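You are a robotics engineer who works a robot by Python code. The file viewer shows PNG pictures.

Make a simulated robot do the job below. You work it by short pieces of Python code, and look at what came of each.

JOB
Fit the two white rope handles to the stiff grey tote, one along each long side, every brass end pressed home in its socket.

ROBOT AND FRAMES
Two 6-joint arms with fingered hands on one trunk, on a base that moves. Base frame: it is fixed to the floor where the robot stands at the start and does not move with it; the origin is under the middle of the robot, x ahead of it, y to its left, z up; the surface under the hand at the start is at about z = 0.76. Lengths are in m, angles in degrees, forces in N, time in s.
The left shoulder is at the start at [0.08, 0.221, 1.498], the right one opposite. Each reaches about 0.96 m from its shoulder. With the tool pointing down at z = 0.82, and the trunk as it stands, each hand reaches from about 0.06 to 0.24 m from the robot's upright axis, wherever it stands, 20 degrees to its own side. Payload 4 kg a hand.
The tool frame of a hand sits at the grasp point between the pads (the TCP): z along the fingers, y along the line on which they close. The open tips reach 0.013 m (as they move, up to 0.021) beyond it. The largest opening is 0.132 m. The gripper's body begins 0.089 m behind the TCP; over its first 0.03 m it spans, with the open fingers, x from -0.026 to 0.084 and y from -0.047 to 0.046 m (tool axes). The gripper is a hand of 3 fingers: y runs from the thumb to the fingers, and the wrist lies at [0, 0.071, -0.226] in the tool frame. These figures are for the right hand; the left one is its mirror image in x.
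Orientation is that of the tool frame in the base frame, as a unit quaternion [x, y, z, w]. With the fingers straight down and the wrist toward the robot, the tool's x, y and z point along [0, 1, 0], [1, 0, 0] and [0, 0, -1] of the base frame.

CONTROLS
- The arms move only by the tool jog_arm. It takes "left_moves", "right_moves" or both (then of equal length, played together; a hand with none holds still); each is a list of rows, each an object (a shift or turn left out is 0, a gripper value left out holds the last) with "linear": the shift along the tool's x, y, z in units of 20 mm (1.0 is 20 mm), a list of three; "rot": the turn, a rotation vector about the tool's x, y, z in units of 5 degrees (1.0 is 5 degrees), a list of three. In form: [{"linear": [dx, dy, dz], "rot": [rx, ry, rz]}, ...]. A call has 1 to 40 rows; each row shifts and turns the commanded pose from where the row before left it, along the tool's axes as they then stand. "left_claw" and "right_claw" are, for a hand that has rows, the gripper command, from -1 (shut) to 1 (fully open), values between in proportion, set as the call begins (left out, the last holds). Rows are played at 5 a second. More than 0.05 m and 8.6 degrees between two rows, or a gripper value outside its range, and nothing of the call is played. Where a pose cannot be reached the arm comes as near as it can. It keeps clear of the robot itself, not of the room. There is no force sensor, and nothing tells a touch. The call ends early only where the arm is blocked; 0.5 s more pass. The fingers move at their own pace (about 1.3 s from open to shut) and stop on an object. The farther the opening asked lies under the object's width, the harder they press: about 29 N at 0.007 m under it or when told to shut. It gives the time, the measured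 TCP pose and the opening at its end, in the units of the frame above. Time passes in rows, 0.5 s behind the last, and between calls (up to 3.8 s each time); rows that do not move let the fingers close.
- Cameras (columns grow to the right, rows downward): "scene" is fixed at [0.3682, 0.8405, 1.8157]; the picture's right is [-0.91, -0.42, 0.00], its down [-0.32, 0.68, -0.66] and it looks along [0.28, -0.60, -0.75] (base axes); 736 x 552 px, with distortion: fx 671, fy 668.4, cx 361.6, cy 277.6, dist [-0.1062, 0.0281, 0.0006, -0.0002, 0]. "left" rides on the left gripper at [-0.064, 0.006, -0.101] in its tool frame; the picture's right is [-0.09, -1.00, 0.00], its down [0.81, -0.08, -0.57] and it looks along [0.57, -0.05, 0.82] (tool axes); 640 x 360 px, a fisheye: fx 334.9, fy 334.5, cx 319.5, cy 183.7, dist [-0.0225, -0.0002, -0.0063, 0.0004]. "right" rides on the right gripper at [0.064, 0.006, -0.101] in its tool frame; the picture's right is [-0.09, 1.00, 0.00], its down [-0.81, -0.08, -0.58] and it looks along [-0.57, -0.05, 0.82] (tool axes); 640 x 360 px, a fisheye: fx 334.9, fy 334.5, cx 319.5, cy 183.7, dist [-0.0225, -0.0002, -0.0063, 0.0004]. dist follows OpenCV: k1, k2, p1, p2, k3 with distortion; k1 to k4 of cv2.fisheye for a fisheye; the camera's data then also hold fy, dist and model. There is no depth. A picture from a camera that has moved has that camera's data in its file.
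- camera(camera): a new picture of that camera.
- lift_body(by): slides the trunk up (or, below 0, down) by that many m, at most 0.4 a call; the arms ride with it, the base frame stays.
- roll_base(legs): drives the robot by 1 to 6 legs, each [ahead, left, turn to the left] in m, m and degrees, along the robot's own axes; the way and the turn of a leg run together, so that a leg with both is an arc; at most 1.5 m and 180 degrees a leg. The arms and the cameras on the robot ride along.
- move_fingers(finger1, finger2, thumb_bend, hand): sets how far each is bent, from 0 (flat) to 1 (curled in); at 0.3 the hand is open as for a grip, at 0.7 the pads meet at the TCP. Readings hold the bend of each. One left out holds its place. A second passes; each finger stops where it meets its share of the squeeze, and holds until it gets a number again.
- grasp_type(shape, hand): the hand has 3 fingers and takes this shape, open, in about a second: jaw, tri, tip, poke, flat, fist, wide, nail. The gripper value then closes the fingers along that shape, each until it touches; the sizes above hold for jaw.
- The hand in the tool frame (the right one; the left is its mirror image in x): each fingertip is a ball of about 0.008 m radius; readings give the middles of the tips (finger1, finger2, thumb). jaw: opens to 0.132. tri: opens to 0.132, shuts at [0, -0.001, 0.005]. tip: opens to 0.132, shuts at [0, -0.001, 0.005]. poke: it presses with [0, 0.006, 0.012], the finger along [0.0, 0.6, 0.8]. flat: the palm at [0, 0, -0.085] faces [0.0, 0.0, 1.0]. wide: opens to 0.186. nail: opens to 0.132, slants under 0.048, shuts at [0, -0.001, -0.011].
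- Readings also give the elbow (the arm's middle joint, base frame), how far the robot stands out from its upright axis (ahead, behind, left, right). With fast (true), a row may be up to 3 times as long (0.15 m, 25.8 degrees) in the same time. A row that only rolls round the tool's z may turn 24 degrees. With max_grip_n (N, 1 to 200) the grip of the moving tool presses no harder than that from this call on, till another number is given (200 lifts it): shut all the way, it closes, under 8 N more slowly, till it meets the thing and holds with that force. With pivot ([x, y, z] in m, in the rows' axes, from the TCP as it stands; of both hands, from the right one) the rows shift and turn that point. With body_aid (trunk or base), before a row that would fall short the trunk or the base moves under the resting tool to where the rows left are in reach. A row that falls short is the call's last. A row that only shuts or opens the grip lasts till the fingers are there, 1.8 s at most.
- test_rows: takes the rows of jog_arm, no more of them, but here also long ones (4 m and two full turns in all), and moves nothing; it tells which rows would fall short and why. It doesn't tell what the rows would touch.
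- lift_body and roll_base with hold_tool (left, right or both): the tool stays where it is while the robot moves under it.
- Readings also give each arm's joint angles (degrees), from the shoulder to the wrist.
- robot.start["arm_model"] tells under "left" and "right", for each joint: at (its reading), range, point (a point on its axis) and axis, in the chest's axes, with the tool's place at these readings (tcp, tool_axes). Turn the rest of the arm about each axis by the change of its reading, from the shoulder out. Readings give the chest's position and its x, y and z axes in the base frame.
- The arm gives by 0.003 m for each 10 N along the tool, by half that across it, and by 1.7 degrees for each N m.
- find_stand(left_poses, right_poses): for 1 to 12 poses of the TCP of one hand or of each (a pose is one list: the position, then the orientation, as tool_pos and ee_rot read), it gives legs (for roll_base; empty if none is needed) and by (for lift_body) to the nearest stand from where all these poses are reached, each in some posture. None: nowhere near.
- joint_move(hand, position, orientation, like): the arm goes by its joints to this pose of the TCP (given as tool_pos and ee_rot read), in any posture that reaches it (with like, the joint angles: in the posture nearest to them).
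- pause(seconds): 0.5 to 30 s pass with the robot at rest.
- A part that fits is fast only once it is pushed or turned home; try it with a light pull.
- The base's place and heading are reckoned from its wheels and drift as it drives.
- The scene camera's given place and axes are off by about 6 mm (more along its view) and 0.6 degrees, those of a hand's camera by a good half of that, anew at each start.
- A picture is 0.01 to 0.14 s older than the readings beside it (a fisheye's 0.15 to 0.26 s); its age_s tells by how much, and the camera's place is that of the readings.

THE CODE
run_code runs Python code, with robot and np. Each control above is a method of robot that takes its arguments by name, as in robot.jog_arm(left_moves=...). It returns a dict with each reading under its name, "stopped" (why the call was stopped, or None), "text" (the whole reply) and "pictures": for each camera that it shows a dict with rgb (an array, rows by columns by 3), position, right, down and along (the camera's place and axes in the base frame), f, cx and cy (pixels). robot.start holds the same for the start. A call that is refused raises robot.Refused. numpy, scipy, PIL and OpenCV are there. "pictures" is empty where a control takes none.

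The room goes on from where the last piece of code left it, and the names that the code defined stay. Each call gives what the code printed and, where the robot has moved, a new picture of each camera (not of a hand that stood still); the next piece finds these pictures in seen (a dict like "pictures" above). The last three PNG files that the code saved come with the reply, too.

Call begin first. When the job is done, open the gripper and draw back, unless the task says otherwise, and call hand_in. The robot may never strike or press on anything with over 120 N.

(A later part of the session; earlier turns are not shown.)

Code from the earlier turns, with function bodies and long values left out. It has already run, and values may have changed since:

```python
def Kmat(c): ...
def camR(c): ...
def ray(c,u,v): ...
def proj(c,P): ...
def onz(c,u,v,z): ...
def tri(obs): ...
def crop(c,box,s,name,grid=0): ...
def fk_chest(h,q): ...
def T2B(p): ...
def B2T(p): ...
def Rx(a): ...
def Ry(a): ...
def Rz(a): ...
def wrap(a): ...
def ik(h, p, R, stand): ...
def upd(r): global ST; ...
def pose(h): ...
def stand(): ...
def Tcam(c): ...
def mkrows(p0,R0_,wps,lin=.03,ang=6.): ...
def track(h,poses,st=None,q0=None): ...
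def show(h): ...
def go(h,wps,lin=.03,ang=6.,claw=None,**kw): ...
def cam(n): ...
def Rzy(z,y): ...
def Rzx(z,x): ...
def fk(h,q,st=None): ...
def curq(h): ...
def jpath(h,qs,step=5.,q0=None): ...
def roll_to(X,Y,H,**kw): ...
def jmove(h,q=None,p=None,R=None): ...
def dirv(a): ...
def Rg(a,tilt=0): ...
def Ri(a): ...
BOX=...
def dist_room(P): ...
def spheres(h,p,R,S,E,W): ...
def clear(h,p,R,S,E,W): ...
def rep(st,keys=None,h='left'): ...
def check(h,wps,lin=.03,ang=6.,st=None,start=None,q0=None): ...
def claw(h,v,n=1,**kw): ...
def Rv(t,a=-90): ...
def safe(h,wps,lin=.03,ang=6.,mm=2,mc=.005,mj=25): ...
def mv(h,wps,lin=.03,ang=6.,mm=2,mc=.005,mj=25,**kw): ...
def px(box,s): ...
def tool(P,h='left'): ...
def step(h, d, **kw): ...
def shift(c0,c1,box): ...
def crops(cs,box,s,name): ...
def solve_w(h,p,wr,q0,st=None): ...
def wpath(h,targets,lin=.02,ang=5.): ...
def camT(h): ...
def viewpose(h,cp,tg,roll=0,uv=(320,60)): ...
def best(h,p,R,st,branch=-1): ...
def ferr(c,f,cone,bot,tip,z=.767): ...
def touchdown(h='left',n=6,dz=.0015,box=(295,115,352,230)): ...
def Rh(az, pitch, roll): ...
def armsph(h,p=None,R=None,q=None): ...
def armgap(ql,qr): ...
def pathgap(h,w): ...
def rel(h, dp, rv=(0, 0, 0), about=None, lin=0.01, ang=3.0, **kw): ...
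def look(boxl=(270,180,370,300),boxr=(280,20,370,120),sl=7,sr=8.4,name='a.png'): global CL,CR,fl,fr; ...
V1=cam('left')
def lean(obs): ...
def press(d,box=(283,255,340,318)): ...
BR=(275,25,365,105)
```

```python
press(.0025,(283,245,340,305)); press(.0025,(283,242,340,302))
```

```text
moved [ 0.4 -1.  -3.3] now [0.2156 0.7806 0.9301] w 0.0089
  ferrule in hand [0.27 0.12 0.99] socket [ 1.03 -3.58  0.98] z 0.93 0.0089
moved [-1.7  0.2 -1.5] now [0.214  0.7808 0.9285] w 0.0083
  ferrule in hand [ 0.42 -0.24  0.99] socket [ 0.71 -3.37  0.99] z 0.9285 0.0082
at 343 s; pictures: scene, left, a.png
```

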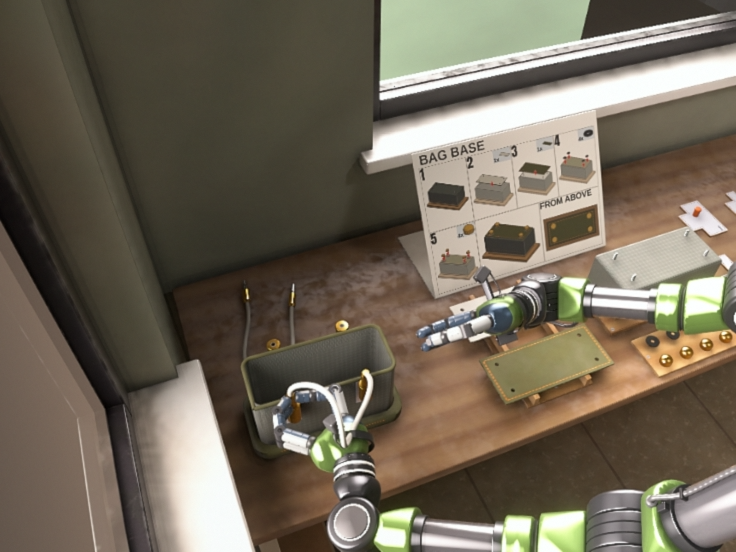

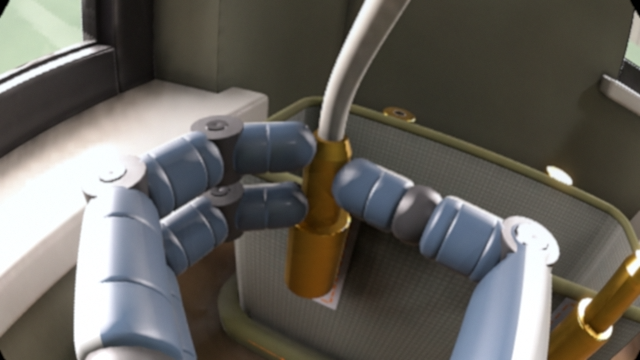

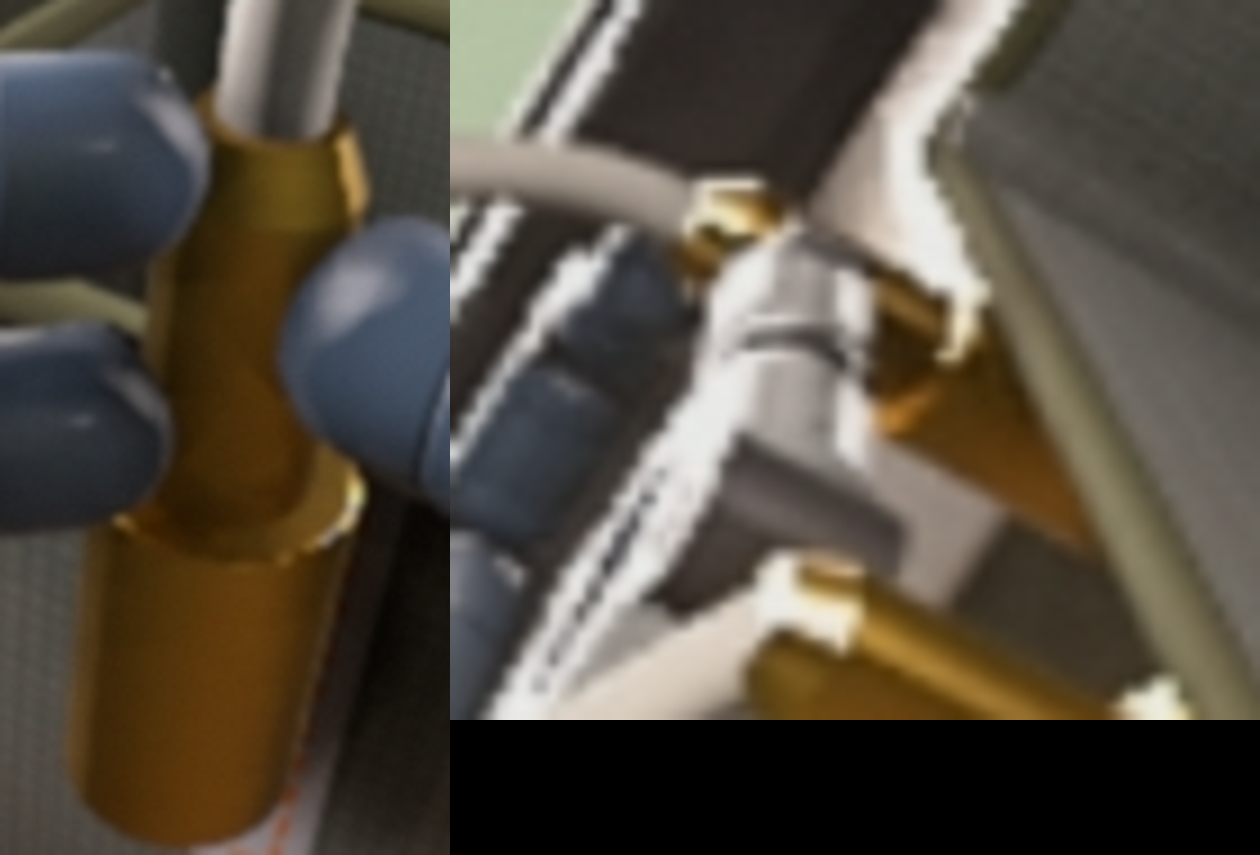

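```python
press(.002,(283,240,340,300))
```

```text
moved [ 0.   0.  -0.1] now [0.2139 0.7809 0.9284] w 0.0082
  ferrule in hand [ 1.24 -0.92  0.95] socket [ 1.04 -1.77  0.99] z 0.928 0.0082
at 344 s; pictures: scene, a.png
```

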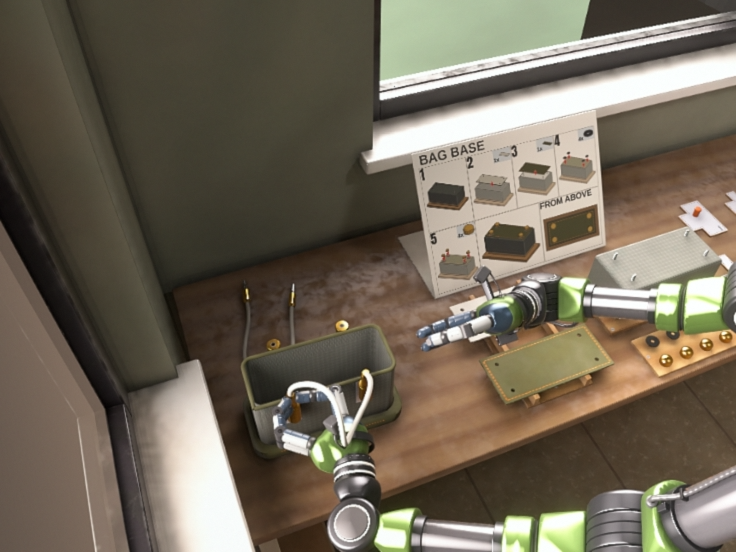

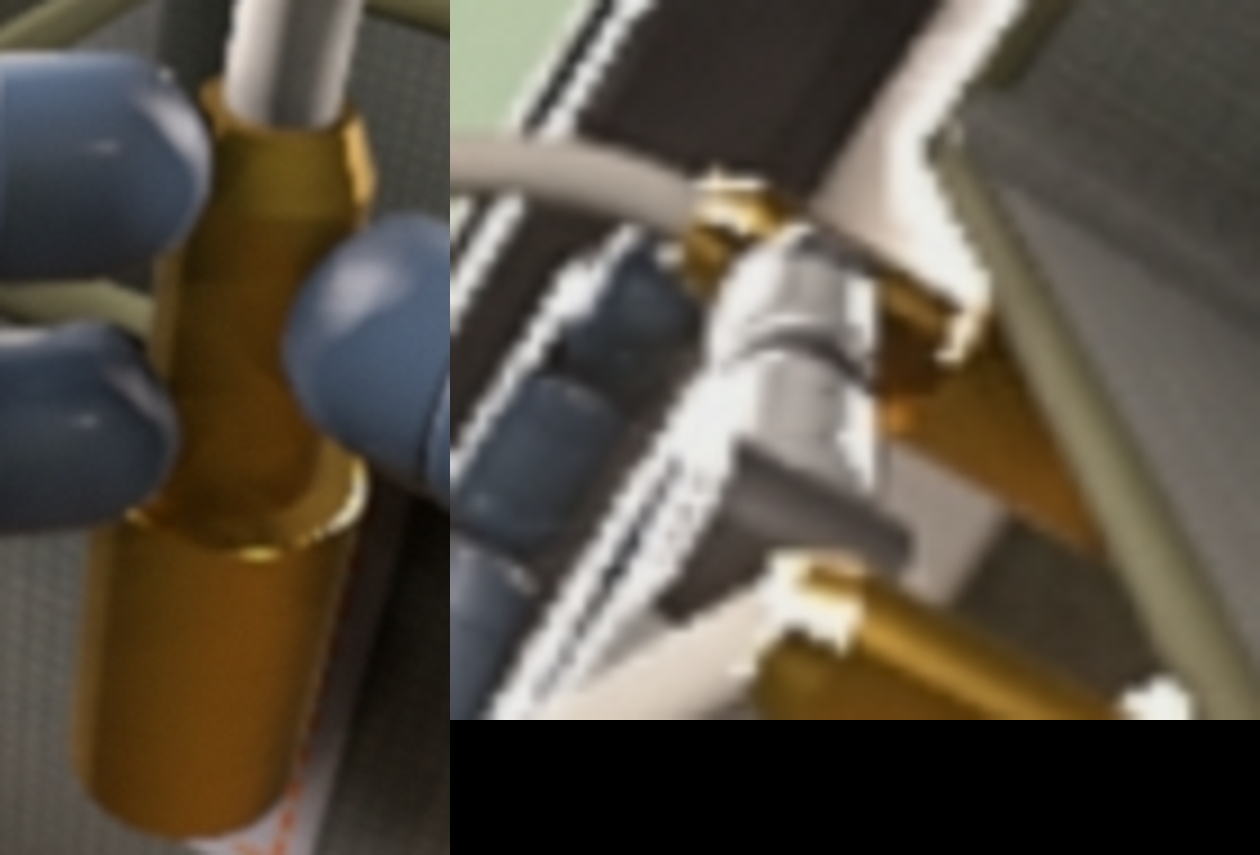

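```python
rel('left',[0,0,.007],lin=.002); claw('left',-.5); rel('left',[0,0,.003]); rel('left',-dirv(25)*.035); look((270,80,370,280),BR,4.5,9)
```

```text
moved [2.1 0.9 1.4] now [0.2147 0.7816 0.9294] w 0.0082
-0.5 w 0.0337 [[-0.0125, 0.0237, -0.0115], [0.0121, 0.0254, -0.0101], [-0.0003, -0.0262, -0.0117]] [0.65, 0.65, 0.48]
moved [0.8 0.2 3.9] now [0.2166 0.7813 0.9316] w 0.0339
moved [-32.8 -16.4  -0.4] now [0.1838 0.7649 0.9312] w 0.0339
at 349 s; pictures: scene, left, a.png
```

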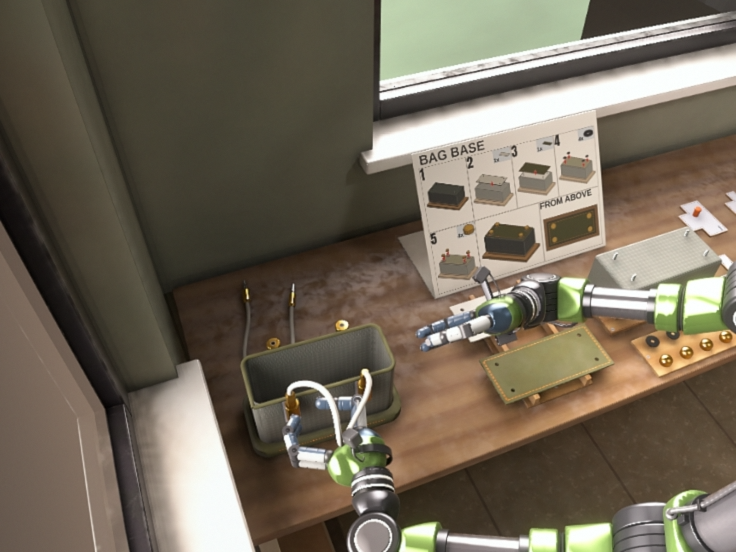

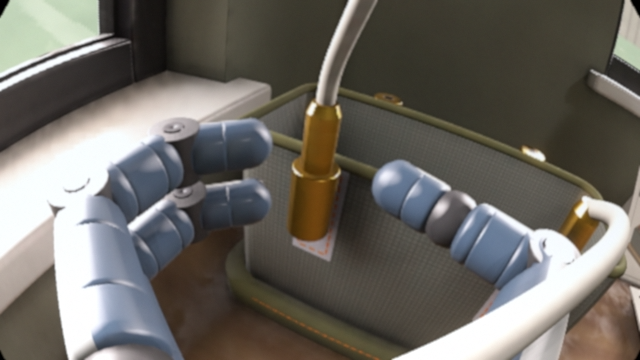

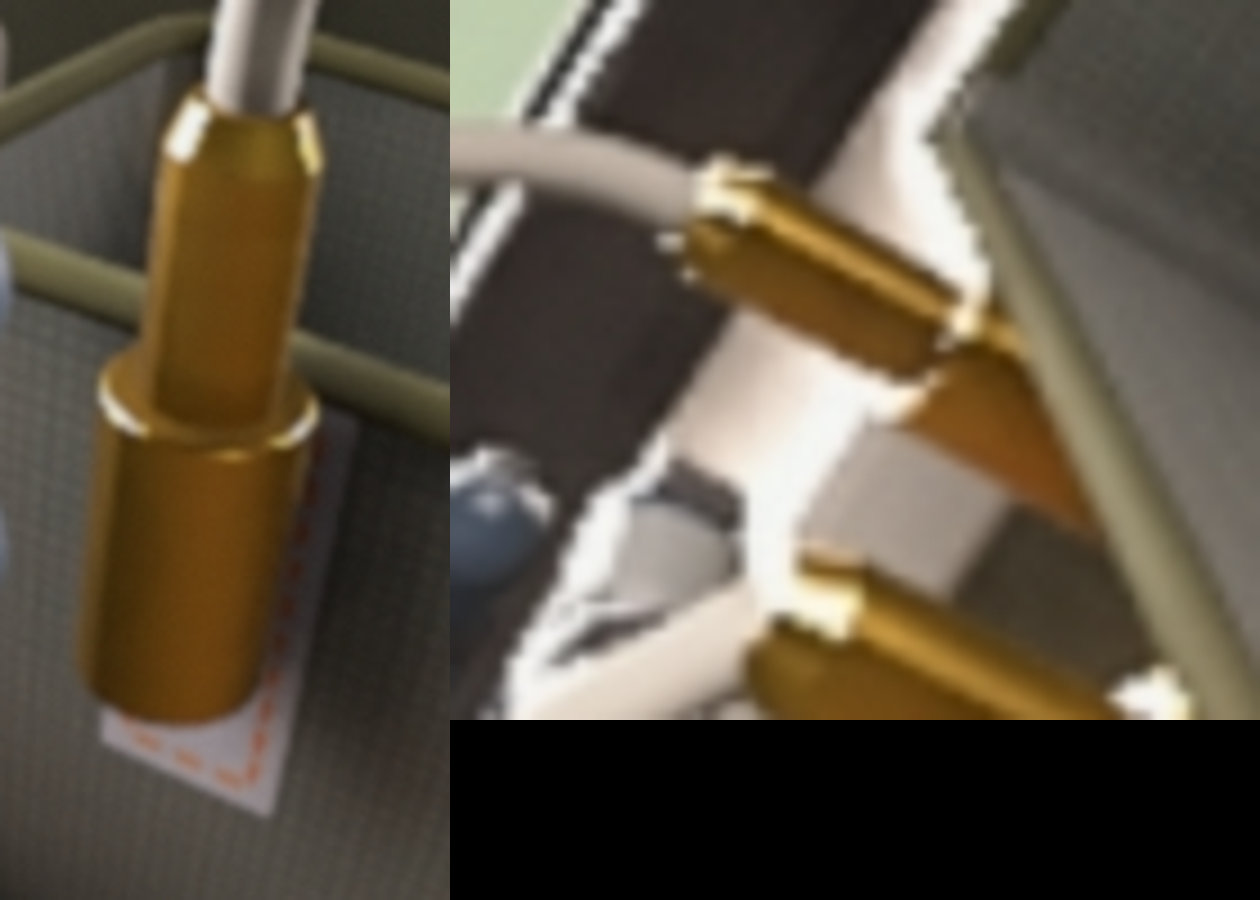

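```python
Sc=cam('scene'); crop(Sc,(260,350,420,510),6,'a.png'); claw('right',.6); upd(robot.pause(seconds=.5)); crop(cam('right'),(60,0,380,300),3.5,'b.png')
```

```text
0.6 w 0.1066 [[0.0123, 0.0604, 0.0054], [-0.0117, 0.0613, 0.0061], [0.0001, -0.0608, 0.0042]] [0.38, 0.38, 0.38]
at 351 s; pictures: scene, right, a.png, b.png
```

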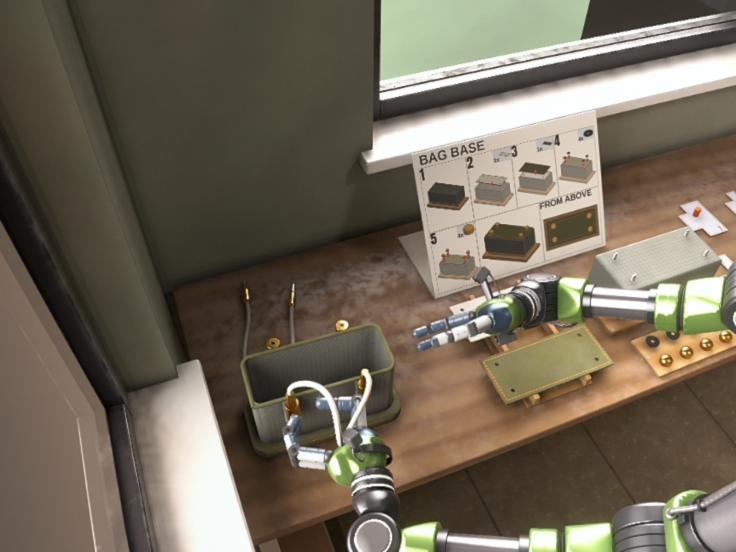

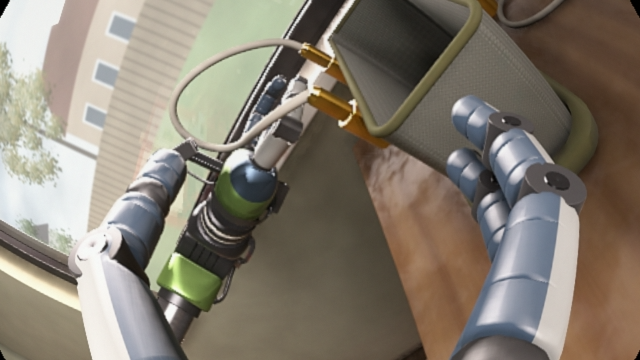

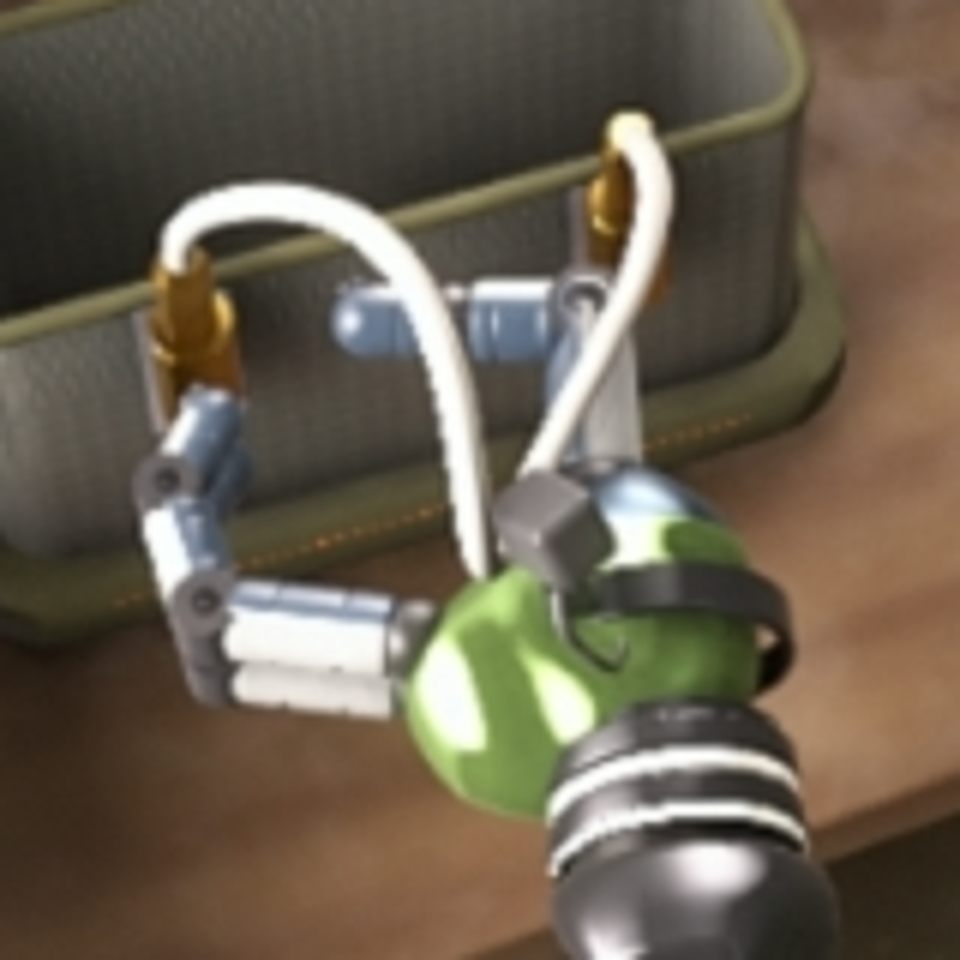

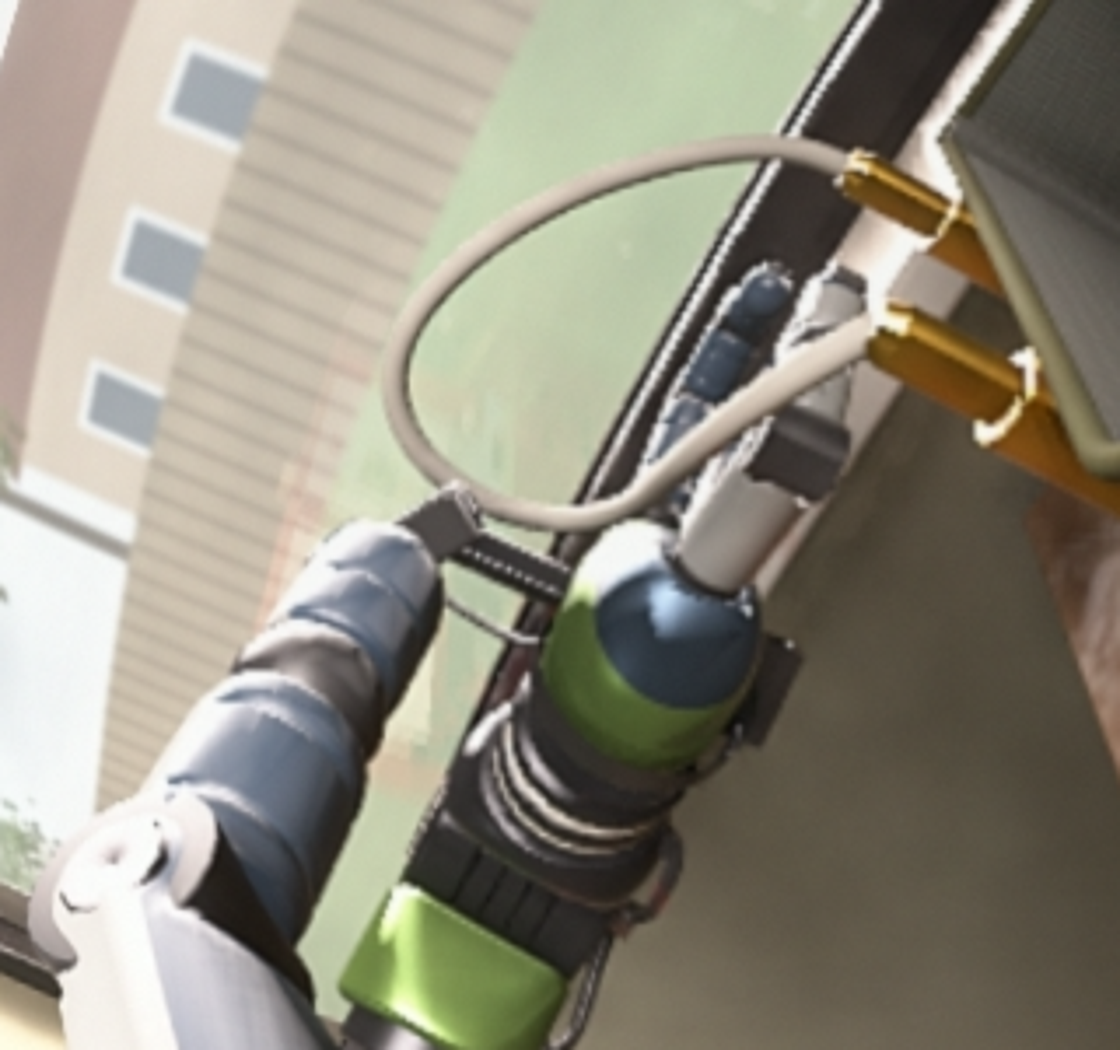

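```python
rel('left',-dirv(25)*.015); claw('left',.9); rel('left',-dirv(25)*.04+[0,0,-.012],lin=.006); upd(robot.pause(seconds=1)); c1=cam('right')
```

```text
moved [-13.5  -4.9   0.8] now [0.1705 0.7602 0.9316] w 0.0339
0.9 w 0.1275 [[-0.0121, 0.0713, 0.0068], [0.0116, 0.0719, 0.0058], [-0.0002, -0.0721, 0.0045]] [0.32, 0.32, 0.31]
moved [-37.4 -15.7 -13.5] now [0.1331 0.744  0.9178] w 0.1275
at 356 s; pictures: scene, left
```

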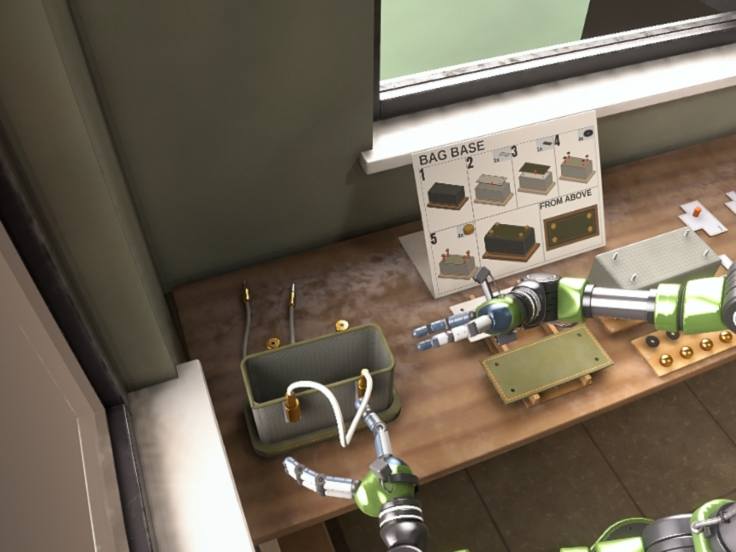

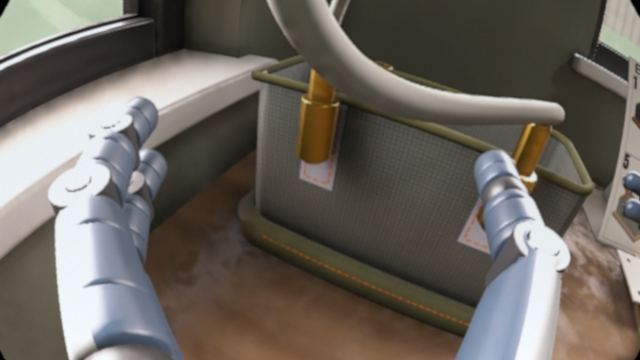

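```python
w=jpath('right',[[-12,15,0,85,95,-70,5],[25,-8,0,135,30,-60,0]],step=4); print(pathgap('right',w)); mv('right',w,.045,8,claw=-.4)
mv('left',[(np.array([.05,.69,.915]),Ri(30)),(np.array([.04,.62,.95]),Ri(35))],.015,5)
BOX['handle']=([.09,.64,.91],[.22,.79,1.05])
Sc=cam('scene')
for n,q in dict(A1=(247,296),A2=(293,298),A1t=(246,282),A2t=(294,284)).items(): print(n,onz(Sc,*q,.767))
LK=[([.575,.775,.76],Rg(-19,-4)),([.575,.775,.85],Rg(-19,-4)),([.525,.69,.76],Rg(-19,-4)),([.32,.787,.925],Ri(135)),([.32,.787,.99],Ri(135)),([.325,.668,.925],Ri(125)),([.325,.668,.99],Ri(125)),([.35,.74,.94],Ri(135))]
res=[]
for X in (-.1,-.06,-.02):
  for Y in (.1,.15,.2,.25,.3):
    for H in (10,20,30):
      for Zc in (1.2,1.25,1.3,1.35,1.4):
        st=(X,Y,H,Zc); l=[best('left',*k,st,1) for k in LK]
        res.append((round(min(min(x[0],x[2][0]*1000) for x in l),1),st,[round(x[0]) for x in l],min(x[2] for x in l)))
res.sort(key=lambda x:-x[0]); [print(x) for x in res[:10]];
```

```text
0.151
ok rows 28 margin 12.0 jump 3.8 (0.065, 'wrist-plates') end q [ 25.  -8.   0. 135.  30. -60.   0.]
err mm [-2.4 -2.1 -0.4] deg 0.21
right p [0.4101 0.007  1.2214] x [-0.254  0.88   0.402] z [0.936 0.12  0.33 ] w 0.0399 q [25.7, -8.3, 0.0, 135.7, 30.7, -60.4, -0.2]
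ok rows 13 margin 31.7 jump 3.1 (0.124, 'palm-table') end q [ 44. -27.   0. 105.  94. -72. -12.]
err mm [  0.8  21.4 -10.4] deg 1.48
left p [0.0408 0.6414 0.9396] x [ 0.002  0.004 -1.   ] z [0.834 0.552 0.004] w 0.1275 q [47.5, -23.2, 0.0, 101.1, 93.3, -76.2, -12.7]
A1 [0.5647 0.7727 0.767 ]
A2 [0.5269 0.6864 0.767 ]
A1t [0.6022 0.7654 0.767 ]
A2t [0.5621 0.6737 0.767 ]
(np.float64(9.3), (-0.02, 0.2, 10, 1.35), [14, 9, 12, 40, 40, 32, 32, 33], (0.011, 'fore-tote'))
(np.float64(7.7), (-0.02, 0.25, 10, 1.4), [8, 12, 16, 33, 33, 24, 24, 27], (0.012, 'fore-tote'))
(np.float64(7.0), (-0.02, 0.15, 10, 1.3), [11, 7, 9, 46, 45, 39, 39, 39], (0.013, 'fore-tote'))
(6.0, (-0.02, 0.2, 10, 1.3), [11, 8, 11, 40, 39, 32, 32, 33], (0.006, 'fore-tote'))
(5.0, (-0.06, 0.2, 10, 1.3), [8, 10, 12, 38, 38, 32, 32, 32], (0.005, 'elbow-handle'))
(2.0, (-0.06, 0.15, 10, 1.25), [4, 8, 10, 43, 43, 38, 37, 37], (0.002, 'elbow-plates'))
(2.0, (-0.02, 0.15, 20, 1.25), [6, 8, 10, 43, 42, 38, 37, 37], (0.002, 'elbow-plates'))
(2.0, (-0.02, 0.2, 20, 1.3), [10, 10, 12, 38, 37, 31, 31, 31], (0.002, 'elbow-handle'))
(0.0, (-0.06, 0.2, 10, 1.25), [11, 9, 11, 38, 37, 32, 31, 32], (0.0, 'elbow-handle'))
(-2.0, (-0.02, 0.2, 20, 1.25), [11, 9, 11, 38, 37, 31, 31, 31], (-0.002, 'elbow-handle'))
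at 365 s; pictures: scene, right, left
```

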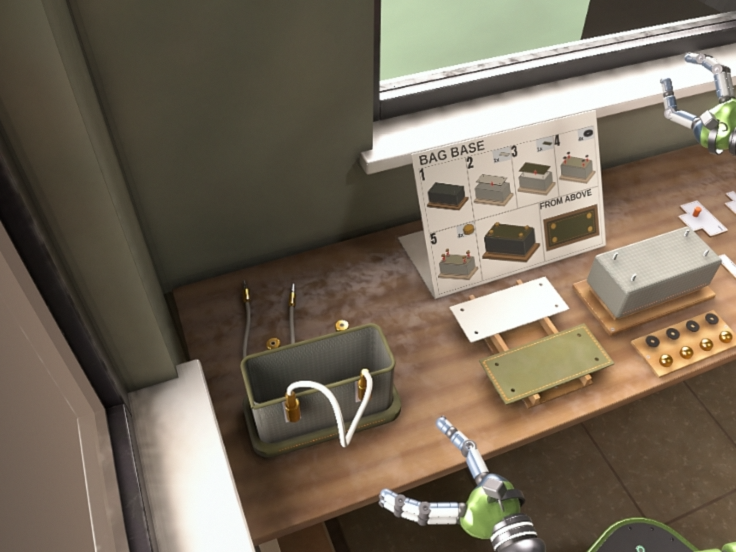

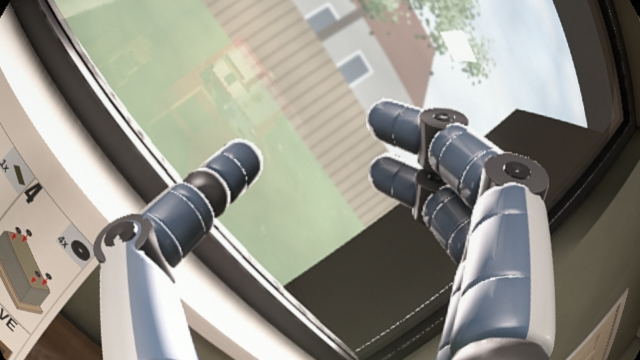

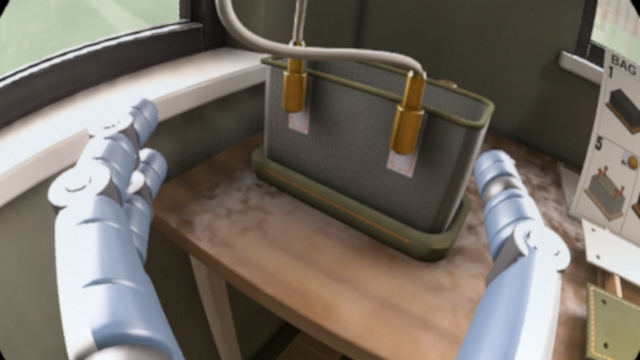

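```python
LK=[([.57,.775,.76],Rg(-15,-4)),([.57,.775,.82],Rg(-15,-4)),([.527,.69,.76],Rg(-19,-4)),([.32,.787,.925],Ri(140)),([.32,.787,.99],Ri(140)),([.325,.668,.925],Ri(125)),([.325,.668,.99],Ri(125)),([.355,.75,.94],Ri(140))]
res=[]
for X in (-.02,.01,.04):
  for Y in (.1,.15,.2,.25,.3):
    for H in (0,5,10):
      for Zc in (1.3,1.35,1.4,1.45):
        st=(X,Y,H,Zc); l=[best('left',*k,st,1) for k in LK]
        res.append((round(min(min(x[0]*2,x[2][0]*1000) for x in l),1),st,[round(x[0]) for x in l],min(x[2] for x in l)))
res.sort(key=lambda x:-x[0]); [print(x) for x in res[:10]];
for k in LK: print(best('left',*k,res[0][1],1))
```

```text
(np.float64(29.0), (0.01, 0.25, 5, 1.45), [15, 15, 17, 31, 31, 24, 24, 25], (0.032, 'fore-tote'))
(np.float64(28.8), (0.04, 0.25, 10, 1.45), [20, 14, 17, 31, 31, 23, 23, 25], (0.031, 'fore-tote'))
(np.float64(27.5), (0.01, 0.25, 0, 1.45), [19, 14, 16, 33, 33, 25, 25, 27], (0.032, 'fore-tote'))
(np.float64(26.7), (0.04, 0.25, 5, 1.45), [18, 13, 16, 32, 33, 24, 24, 26], (0.032, 'fore-tote'))
(np.float64(25.0), (0.01, 0.2, 10, 1.4), [14, 13, 14, 36, 37, 32, 32, 31], (0.026, 'fore-tote'))
(np.float64(24.8), (0.04, 0.2, 5, 1.45), [15, 12, 14, 39, 40, 33, 33, 33], (0.034, 'palm-tote'))
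(np.float64(24.7), (0.04, 0.25, 0, 1.45), [17, 12, 15, 34, 35, 24, 24, 27], (0.032, 'fore-tote'))
(np.float64(23.7), (-0.02, 0.2, 0, 1.4), [16, 12, 13, 38, 38, 34, 34, 32], (0.028, 'fore-tote'))
(np.float64(22.7), (0.01, 0.2, 5, 1.4), [16, 11, 13, 38, 38, 33, 33, 32], (0.027, 'fore-tote'))
(np.float64(22.3), (0.04, 0.2, 0, 1.45), [17, 11, 13, 41, 42, 34, 35, 34], (0.034, 'palm-tote'))
(np.float64(14.515909161978069), array([ 21.7659,  35.5708,   0.    ,  29.5159, 142.0847,  45.8244,  70.5831]), (0.035, 'palm-wall'))
(np.float64(14.848218913839304), array([ 21.7659,  28.2933,   0.    ,  53.0112, 149.1518,  59.2642,  59.0652]), (0.035, 'palm-wall'))
(np.float64(17.00267147630626), array([ 15.1602,  16.2847,   0.    ,  61.0704, 146.9973,  57.2655,  64.0766]), (0.047, 'elbow-handle'))
(np.float64(31.107143592317712), array([11.336 ,  7.667 ,  0.    , 60.991 , 87.6042, 83.8929, 21.4684]), (0.032, 'fore-tote'))
(np.float64(31.482585822966726), array([11.336 ,  3.4364,  0.    , 77.8461, 89.0018, 83.5174,  8.7735]), (0.063, 'fore-handle'))
(np.float64(24.261562656817034), array([-11.0053,  -3.1226,   0.    ,  73.6651,  90.2609,  90.7384,  19.4579]), (0.034, 'palm-tote'))
(np.float64(24.2241859581991), array([-11.0053,  -6.6964,   0.    ,  88.839 ,  90.1071,  90.7758,   7.8576]), (0.066, 'palm-tote'))
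(np.float64(25.332293601641013), array([ 5.1305, 10.9751,  0.    , 59.4102, 89.8816, 89.6677, 19.6138]), (0.057, 'wrist-bsill'))
at 365 s; pictures: none, as the robot has not moved
```

```python
upd(robot.lift_body(by=.15)); claw('left',-.55)
ql0=[-10,0,0,100,90,60,0]; print(fk('left',ql0)[0]); st3=(.02,.24,7,stand()[3]); print(fk('left',ql0,st3)[0],fk('right',[60,-8,0,135,30,-60,0],(.02,.24,7,1.44))[0])
w=jpath('left',[[15,-8,0,105,92,-50,-5]],step=4); mv('left',w,.04,8)
jmove('left',ql0)
mv('right',jpath('right',[[60,-8,0,135,30,-60,0]],step=4),.045,8)
```

```text
-0.55 w 0.0278 [[-0.0124, 0.0214, -0.0119], [0.0121, 0.0202, -0.0121], [-0.0005, -0.0208, -0.0142]] [0.68, 0.68, 0.48]
[0.0897 0.6879 1.2106]
[0.4948 0.6817 1.2106] [ 0.4876 -0.331   1.2542]
ok rows 9 margin 41.6 jump 3.8 (0.075, 'palm-handle') end q [ 15.  -8.   0. 105.  92. -50.  -5.]
err mm [ 0.  -0.5 -0.1] deg 0.57
left p [0.2308 0.6094 1.2229] x [ 0.137  0.12  -0.983] z [0.875 0.451 0.177] w 0.0303 q [15.0, -8.5, 0.0, 105.9, 91.9, -49.6, -4.2]
left p [0.0896 0.6875 1.2091] x [ 0.174  0.035 -0.984] z [-0.377  0.926 -0.034] w 0.0303 q [-10.3, -0.3, 0.0, 100.5, 89.9, 60.6, 0.1]
ok rows 9 margin 11.8 jump 3.8 (0.317, 'palm-wall') end q [ 60.  -8.   0. 135.  30. -60.   0.]
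err mm [-1.8  0.2 -0.4] deg 0.32
right p [ 0.3447 -0.2914  1.3702] x [0.297 0.869 0.395] z [ 0.835 -0.437  0.334] w 0.0399 q [60.5, -8.2, 0.0, 135.2, 30.6, -59.9, -0.7]
at 378 s; pictures: scene, right, left
```

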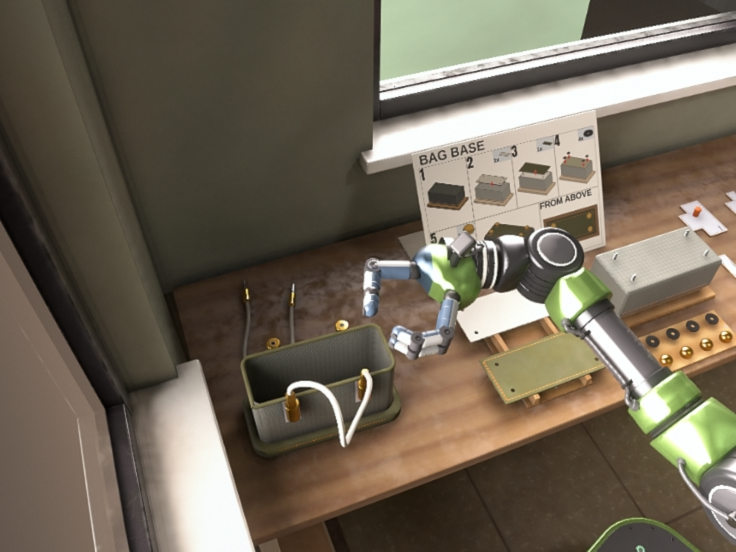

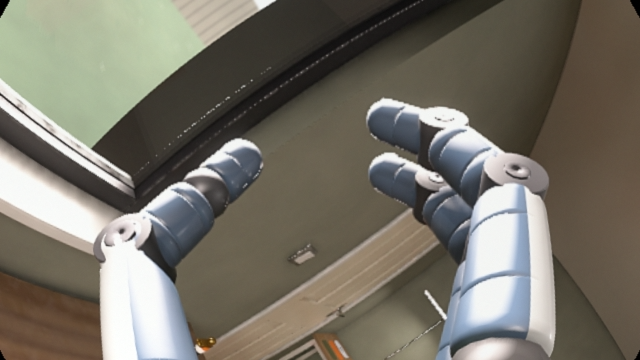

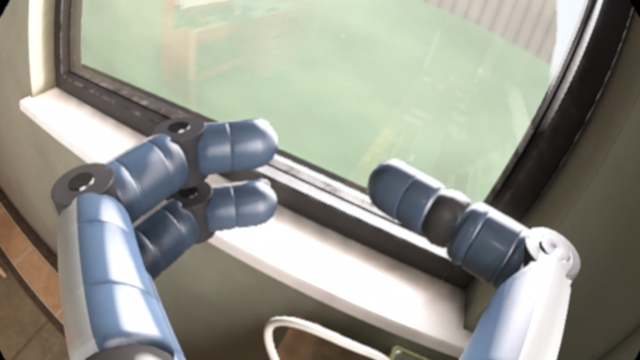

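```python
upd(robot.roll_base(legs=[[0,0,-15.]])); roll_to(.02,.24,stand()[2])
upd(robot.lift_body(by=-.11)); show('left'); print(stand())
w=[(np.array([.46,.70,1.05]),Ri(125)@Ry(25)),(np.array([.45,.72,.96]),Rg(-25,0)@Ry(-35))]
print(w[0][1][:,2],w[1][1][:,2]); safe('left',w,.025,6)
```

```text
[0.018 0.234 6.9   1.557]
left p [0.494  0.6739 1.0994] x [ 0.175 -0.012 -0.985] z [-0.12   0.992 -0.033] w 0.0303 q [-10.2, -0.2, 0.0, 100.6, 89.9, 60.6, 0.0]
(np.float64(0.01816265270828228), np.float64(0.23376132709795758), np.float64(6.899999999999999), 1.4467)
[-0.5198  0.7424 -0.4226] [-0.5198  0.2424 -0.8192]
ok rows 14 margin 22.1 jump 4.4 (0.052, 'wrist-wall') end q [ 10.  17.   0.  87. 129.  93.  27.]
at 385 s; pictures: scene, right, left
```

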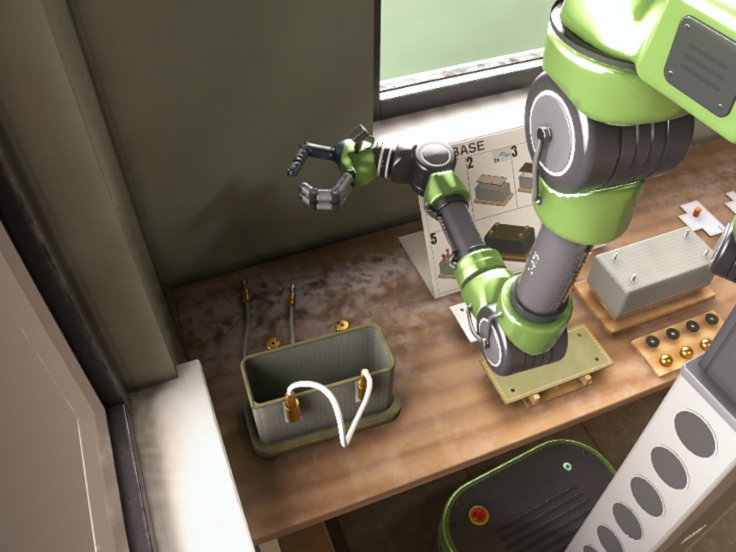

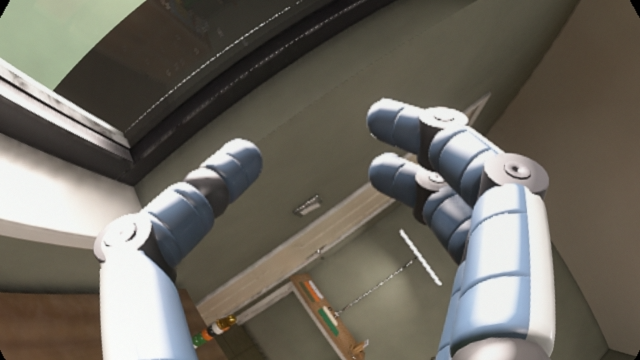

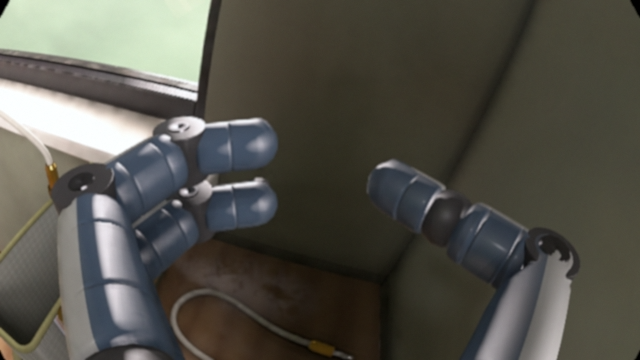

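```python
claw('left',0)
mv('left',[(np.array([.42,.71,1.03]),Ri(135)),(np.array([.355,.755,.975]),Ri(140))],.025,6); upd(robot.pause(seconds=.5)); D1=cam('left'); crop(D1,(200,150,440,360),4.5,'a.png',20); Sd=cam('scene')
mv('left',[(np.array([.40,.74,1.0]),Ri(140)@Ry(20)),(np.array([.45,.72,.96]),Rg(-25,0)@Ry(-35))],.025,6); upd(robot.pause(seconds=.5)); V1=cam('left'); crop(V1,(80,0,560,360),3,'b.png',20)
```

```text
0 w 0.0657 [[-0.0122, 0.0408, 0.0013], [0.012, 0.0398, 0.0017], [0.0005, -0.0417, 0.0004]] [0.51, 0.51, 0.48]
NOT OK rows 11 margin 24.9 jump 4.7 (-0.002, 'wrist-bsill') end q [ 6.  9.  0. 69. 89. 87. 12.]
Traceback (most recent call last):
  File "code98", line 3, in <module>
    mv('left',[(np.array([.42,.71,1.03]),Ri(135)),(np.array([.355,.755,.975]),Ri(140))],.025,6); upd(robot.pause(seconds=.5)); D1=cam('left'); crop(D1,(200,150,440,360),4.5,'a.png',20); Sd=cam('scene')
    ~~^^^^^^^^^^^^^^^^^^^^^^^^^^^^^^^^^^^^^^^^^^^^^^^^^^^^^^^^^^^^^^^^^^^^^^^^^^^^^^^^^^^^^^^^^
  File "code16", line 10, in mv
    raise RuntimeError('not moved')
RuntimeError: not moved
at 385 s; pictures: scene, left
```

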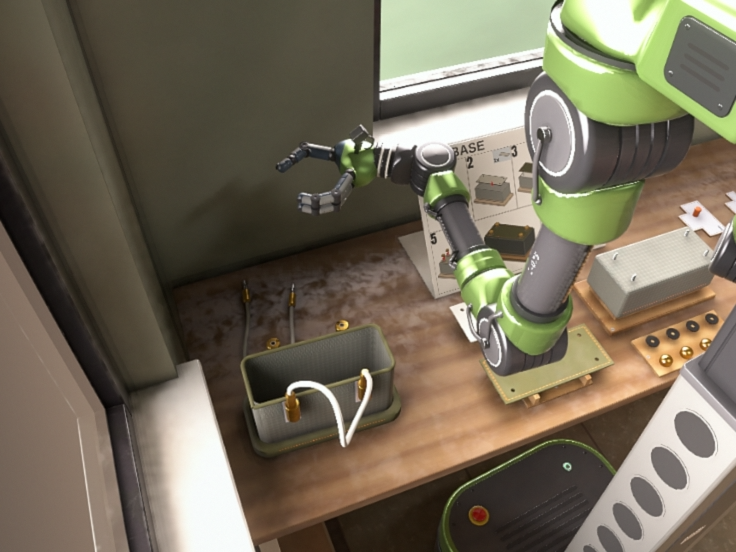

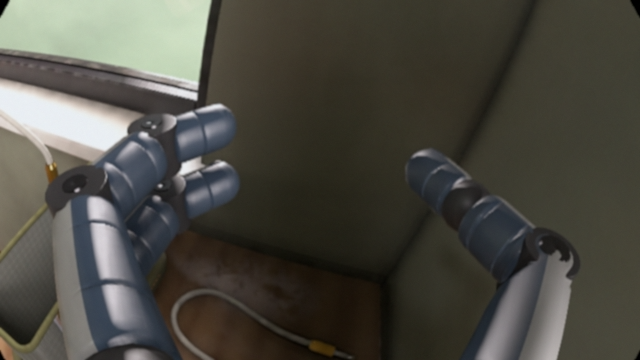

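```python
mv('left',[(np.array([.37,.74,1.07]),Ri(125)),(np.array([.355,.755,.975]),Ri(140))],.025,6,mc=.02); upd(robot.pause(seconds=.5)); D1=cam('left'); crop(D1,(200,150,440,360),4.5,'a.png',20); Sd=cam('scene')
mv('left',[(np.array([.40,.74,1.0]),Ri(140)@Ry(20)),(np.array([.45,.72,.96]),Rg(-25,0)@Ry(-35))],.025,6,mc=.02); upd(robot.pause(seconds=.5)); V1=cam('left'); crop(V1,(80,0,560,360),3,'b.png',20); crop(Sd,(230,240,420,400),6,'c.png',20)
```

```text
ok rows 10 margin 27.9 jump 8.0 (0.055, 'wrist-bsill') end q [ 6.  9.  0. 69. 89. 87. 12.]
err mm [-0.2  2.8  0. ] deg 0.1
left p [0.3548 0.7578 0.975 ] x [ 0.001  0.    -1.   ] z [-0.767  0.642 -0.001] w 0.066 q [6.0, 8.2, 0.0, 70.3, 89.4, 87.3, 11.8]
ok rows 11 margin 22.1 jump 4.0 (0.03, 'wrist-bsill') end q [ 10.  17.   0.  87. 129.  93.  27.]
err mm [-0.3 -1.3  1.5] deg 0.43
left p [0.4497 0.7187 0.9615] x [ 0.747 -0.341 -0.572] z [-0.519  0.24  -0.821] w 0.066 q [9.4, 16.3, 0.0, 88.3, 129.1, 93.9, 27.3]
at 392 s; pictures: scene, left, a.png, b.png, c.png
```

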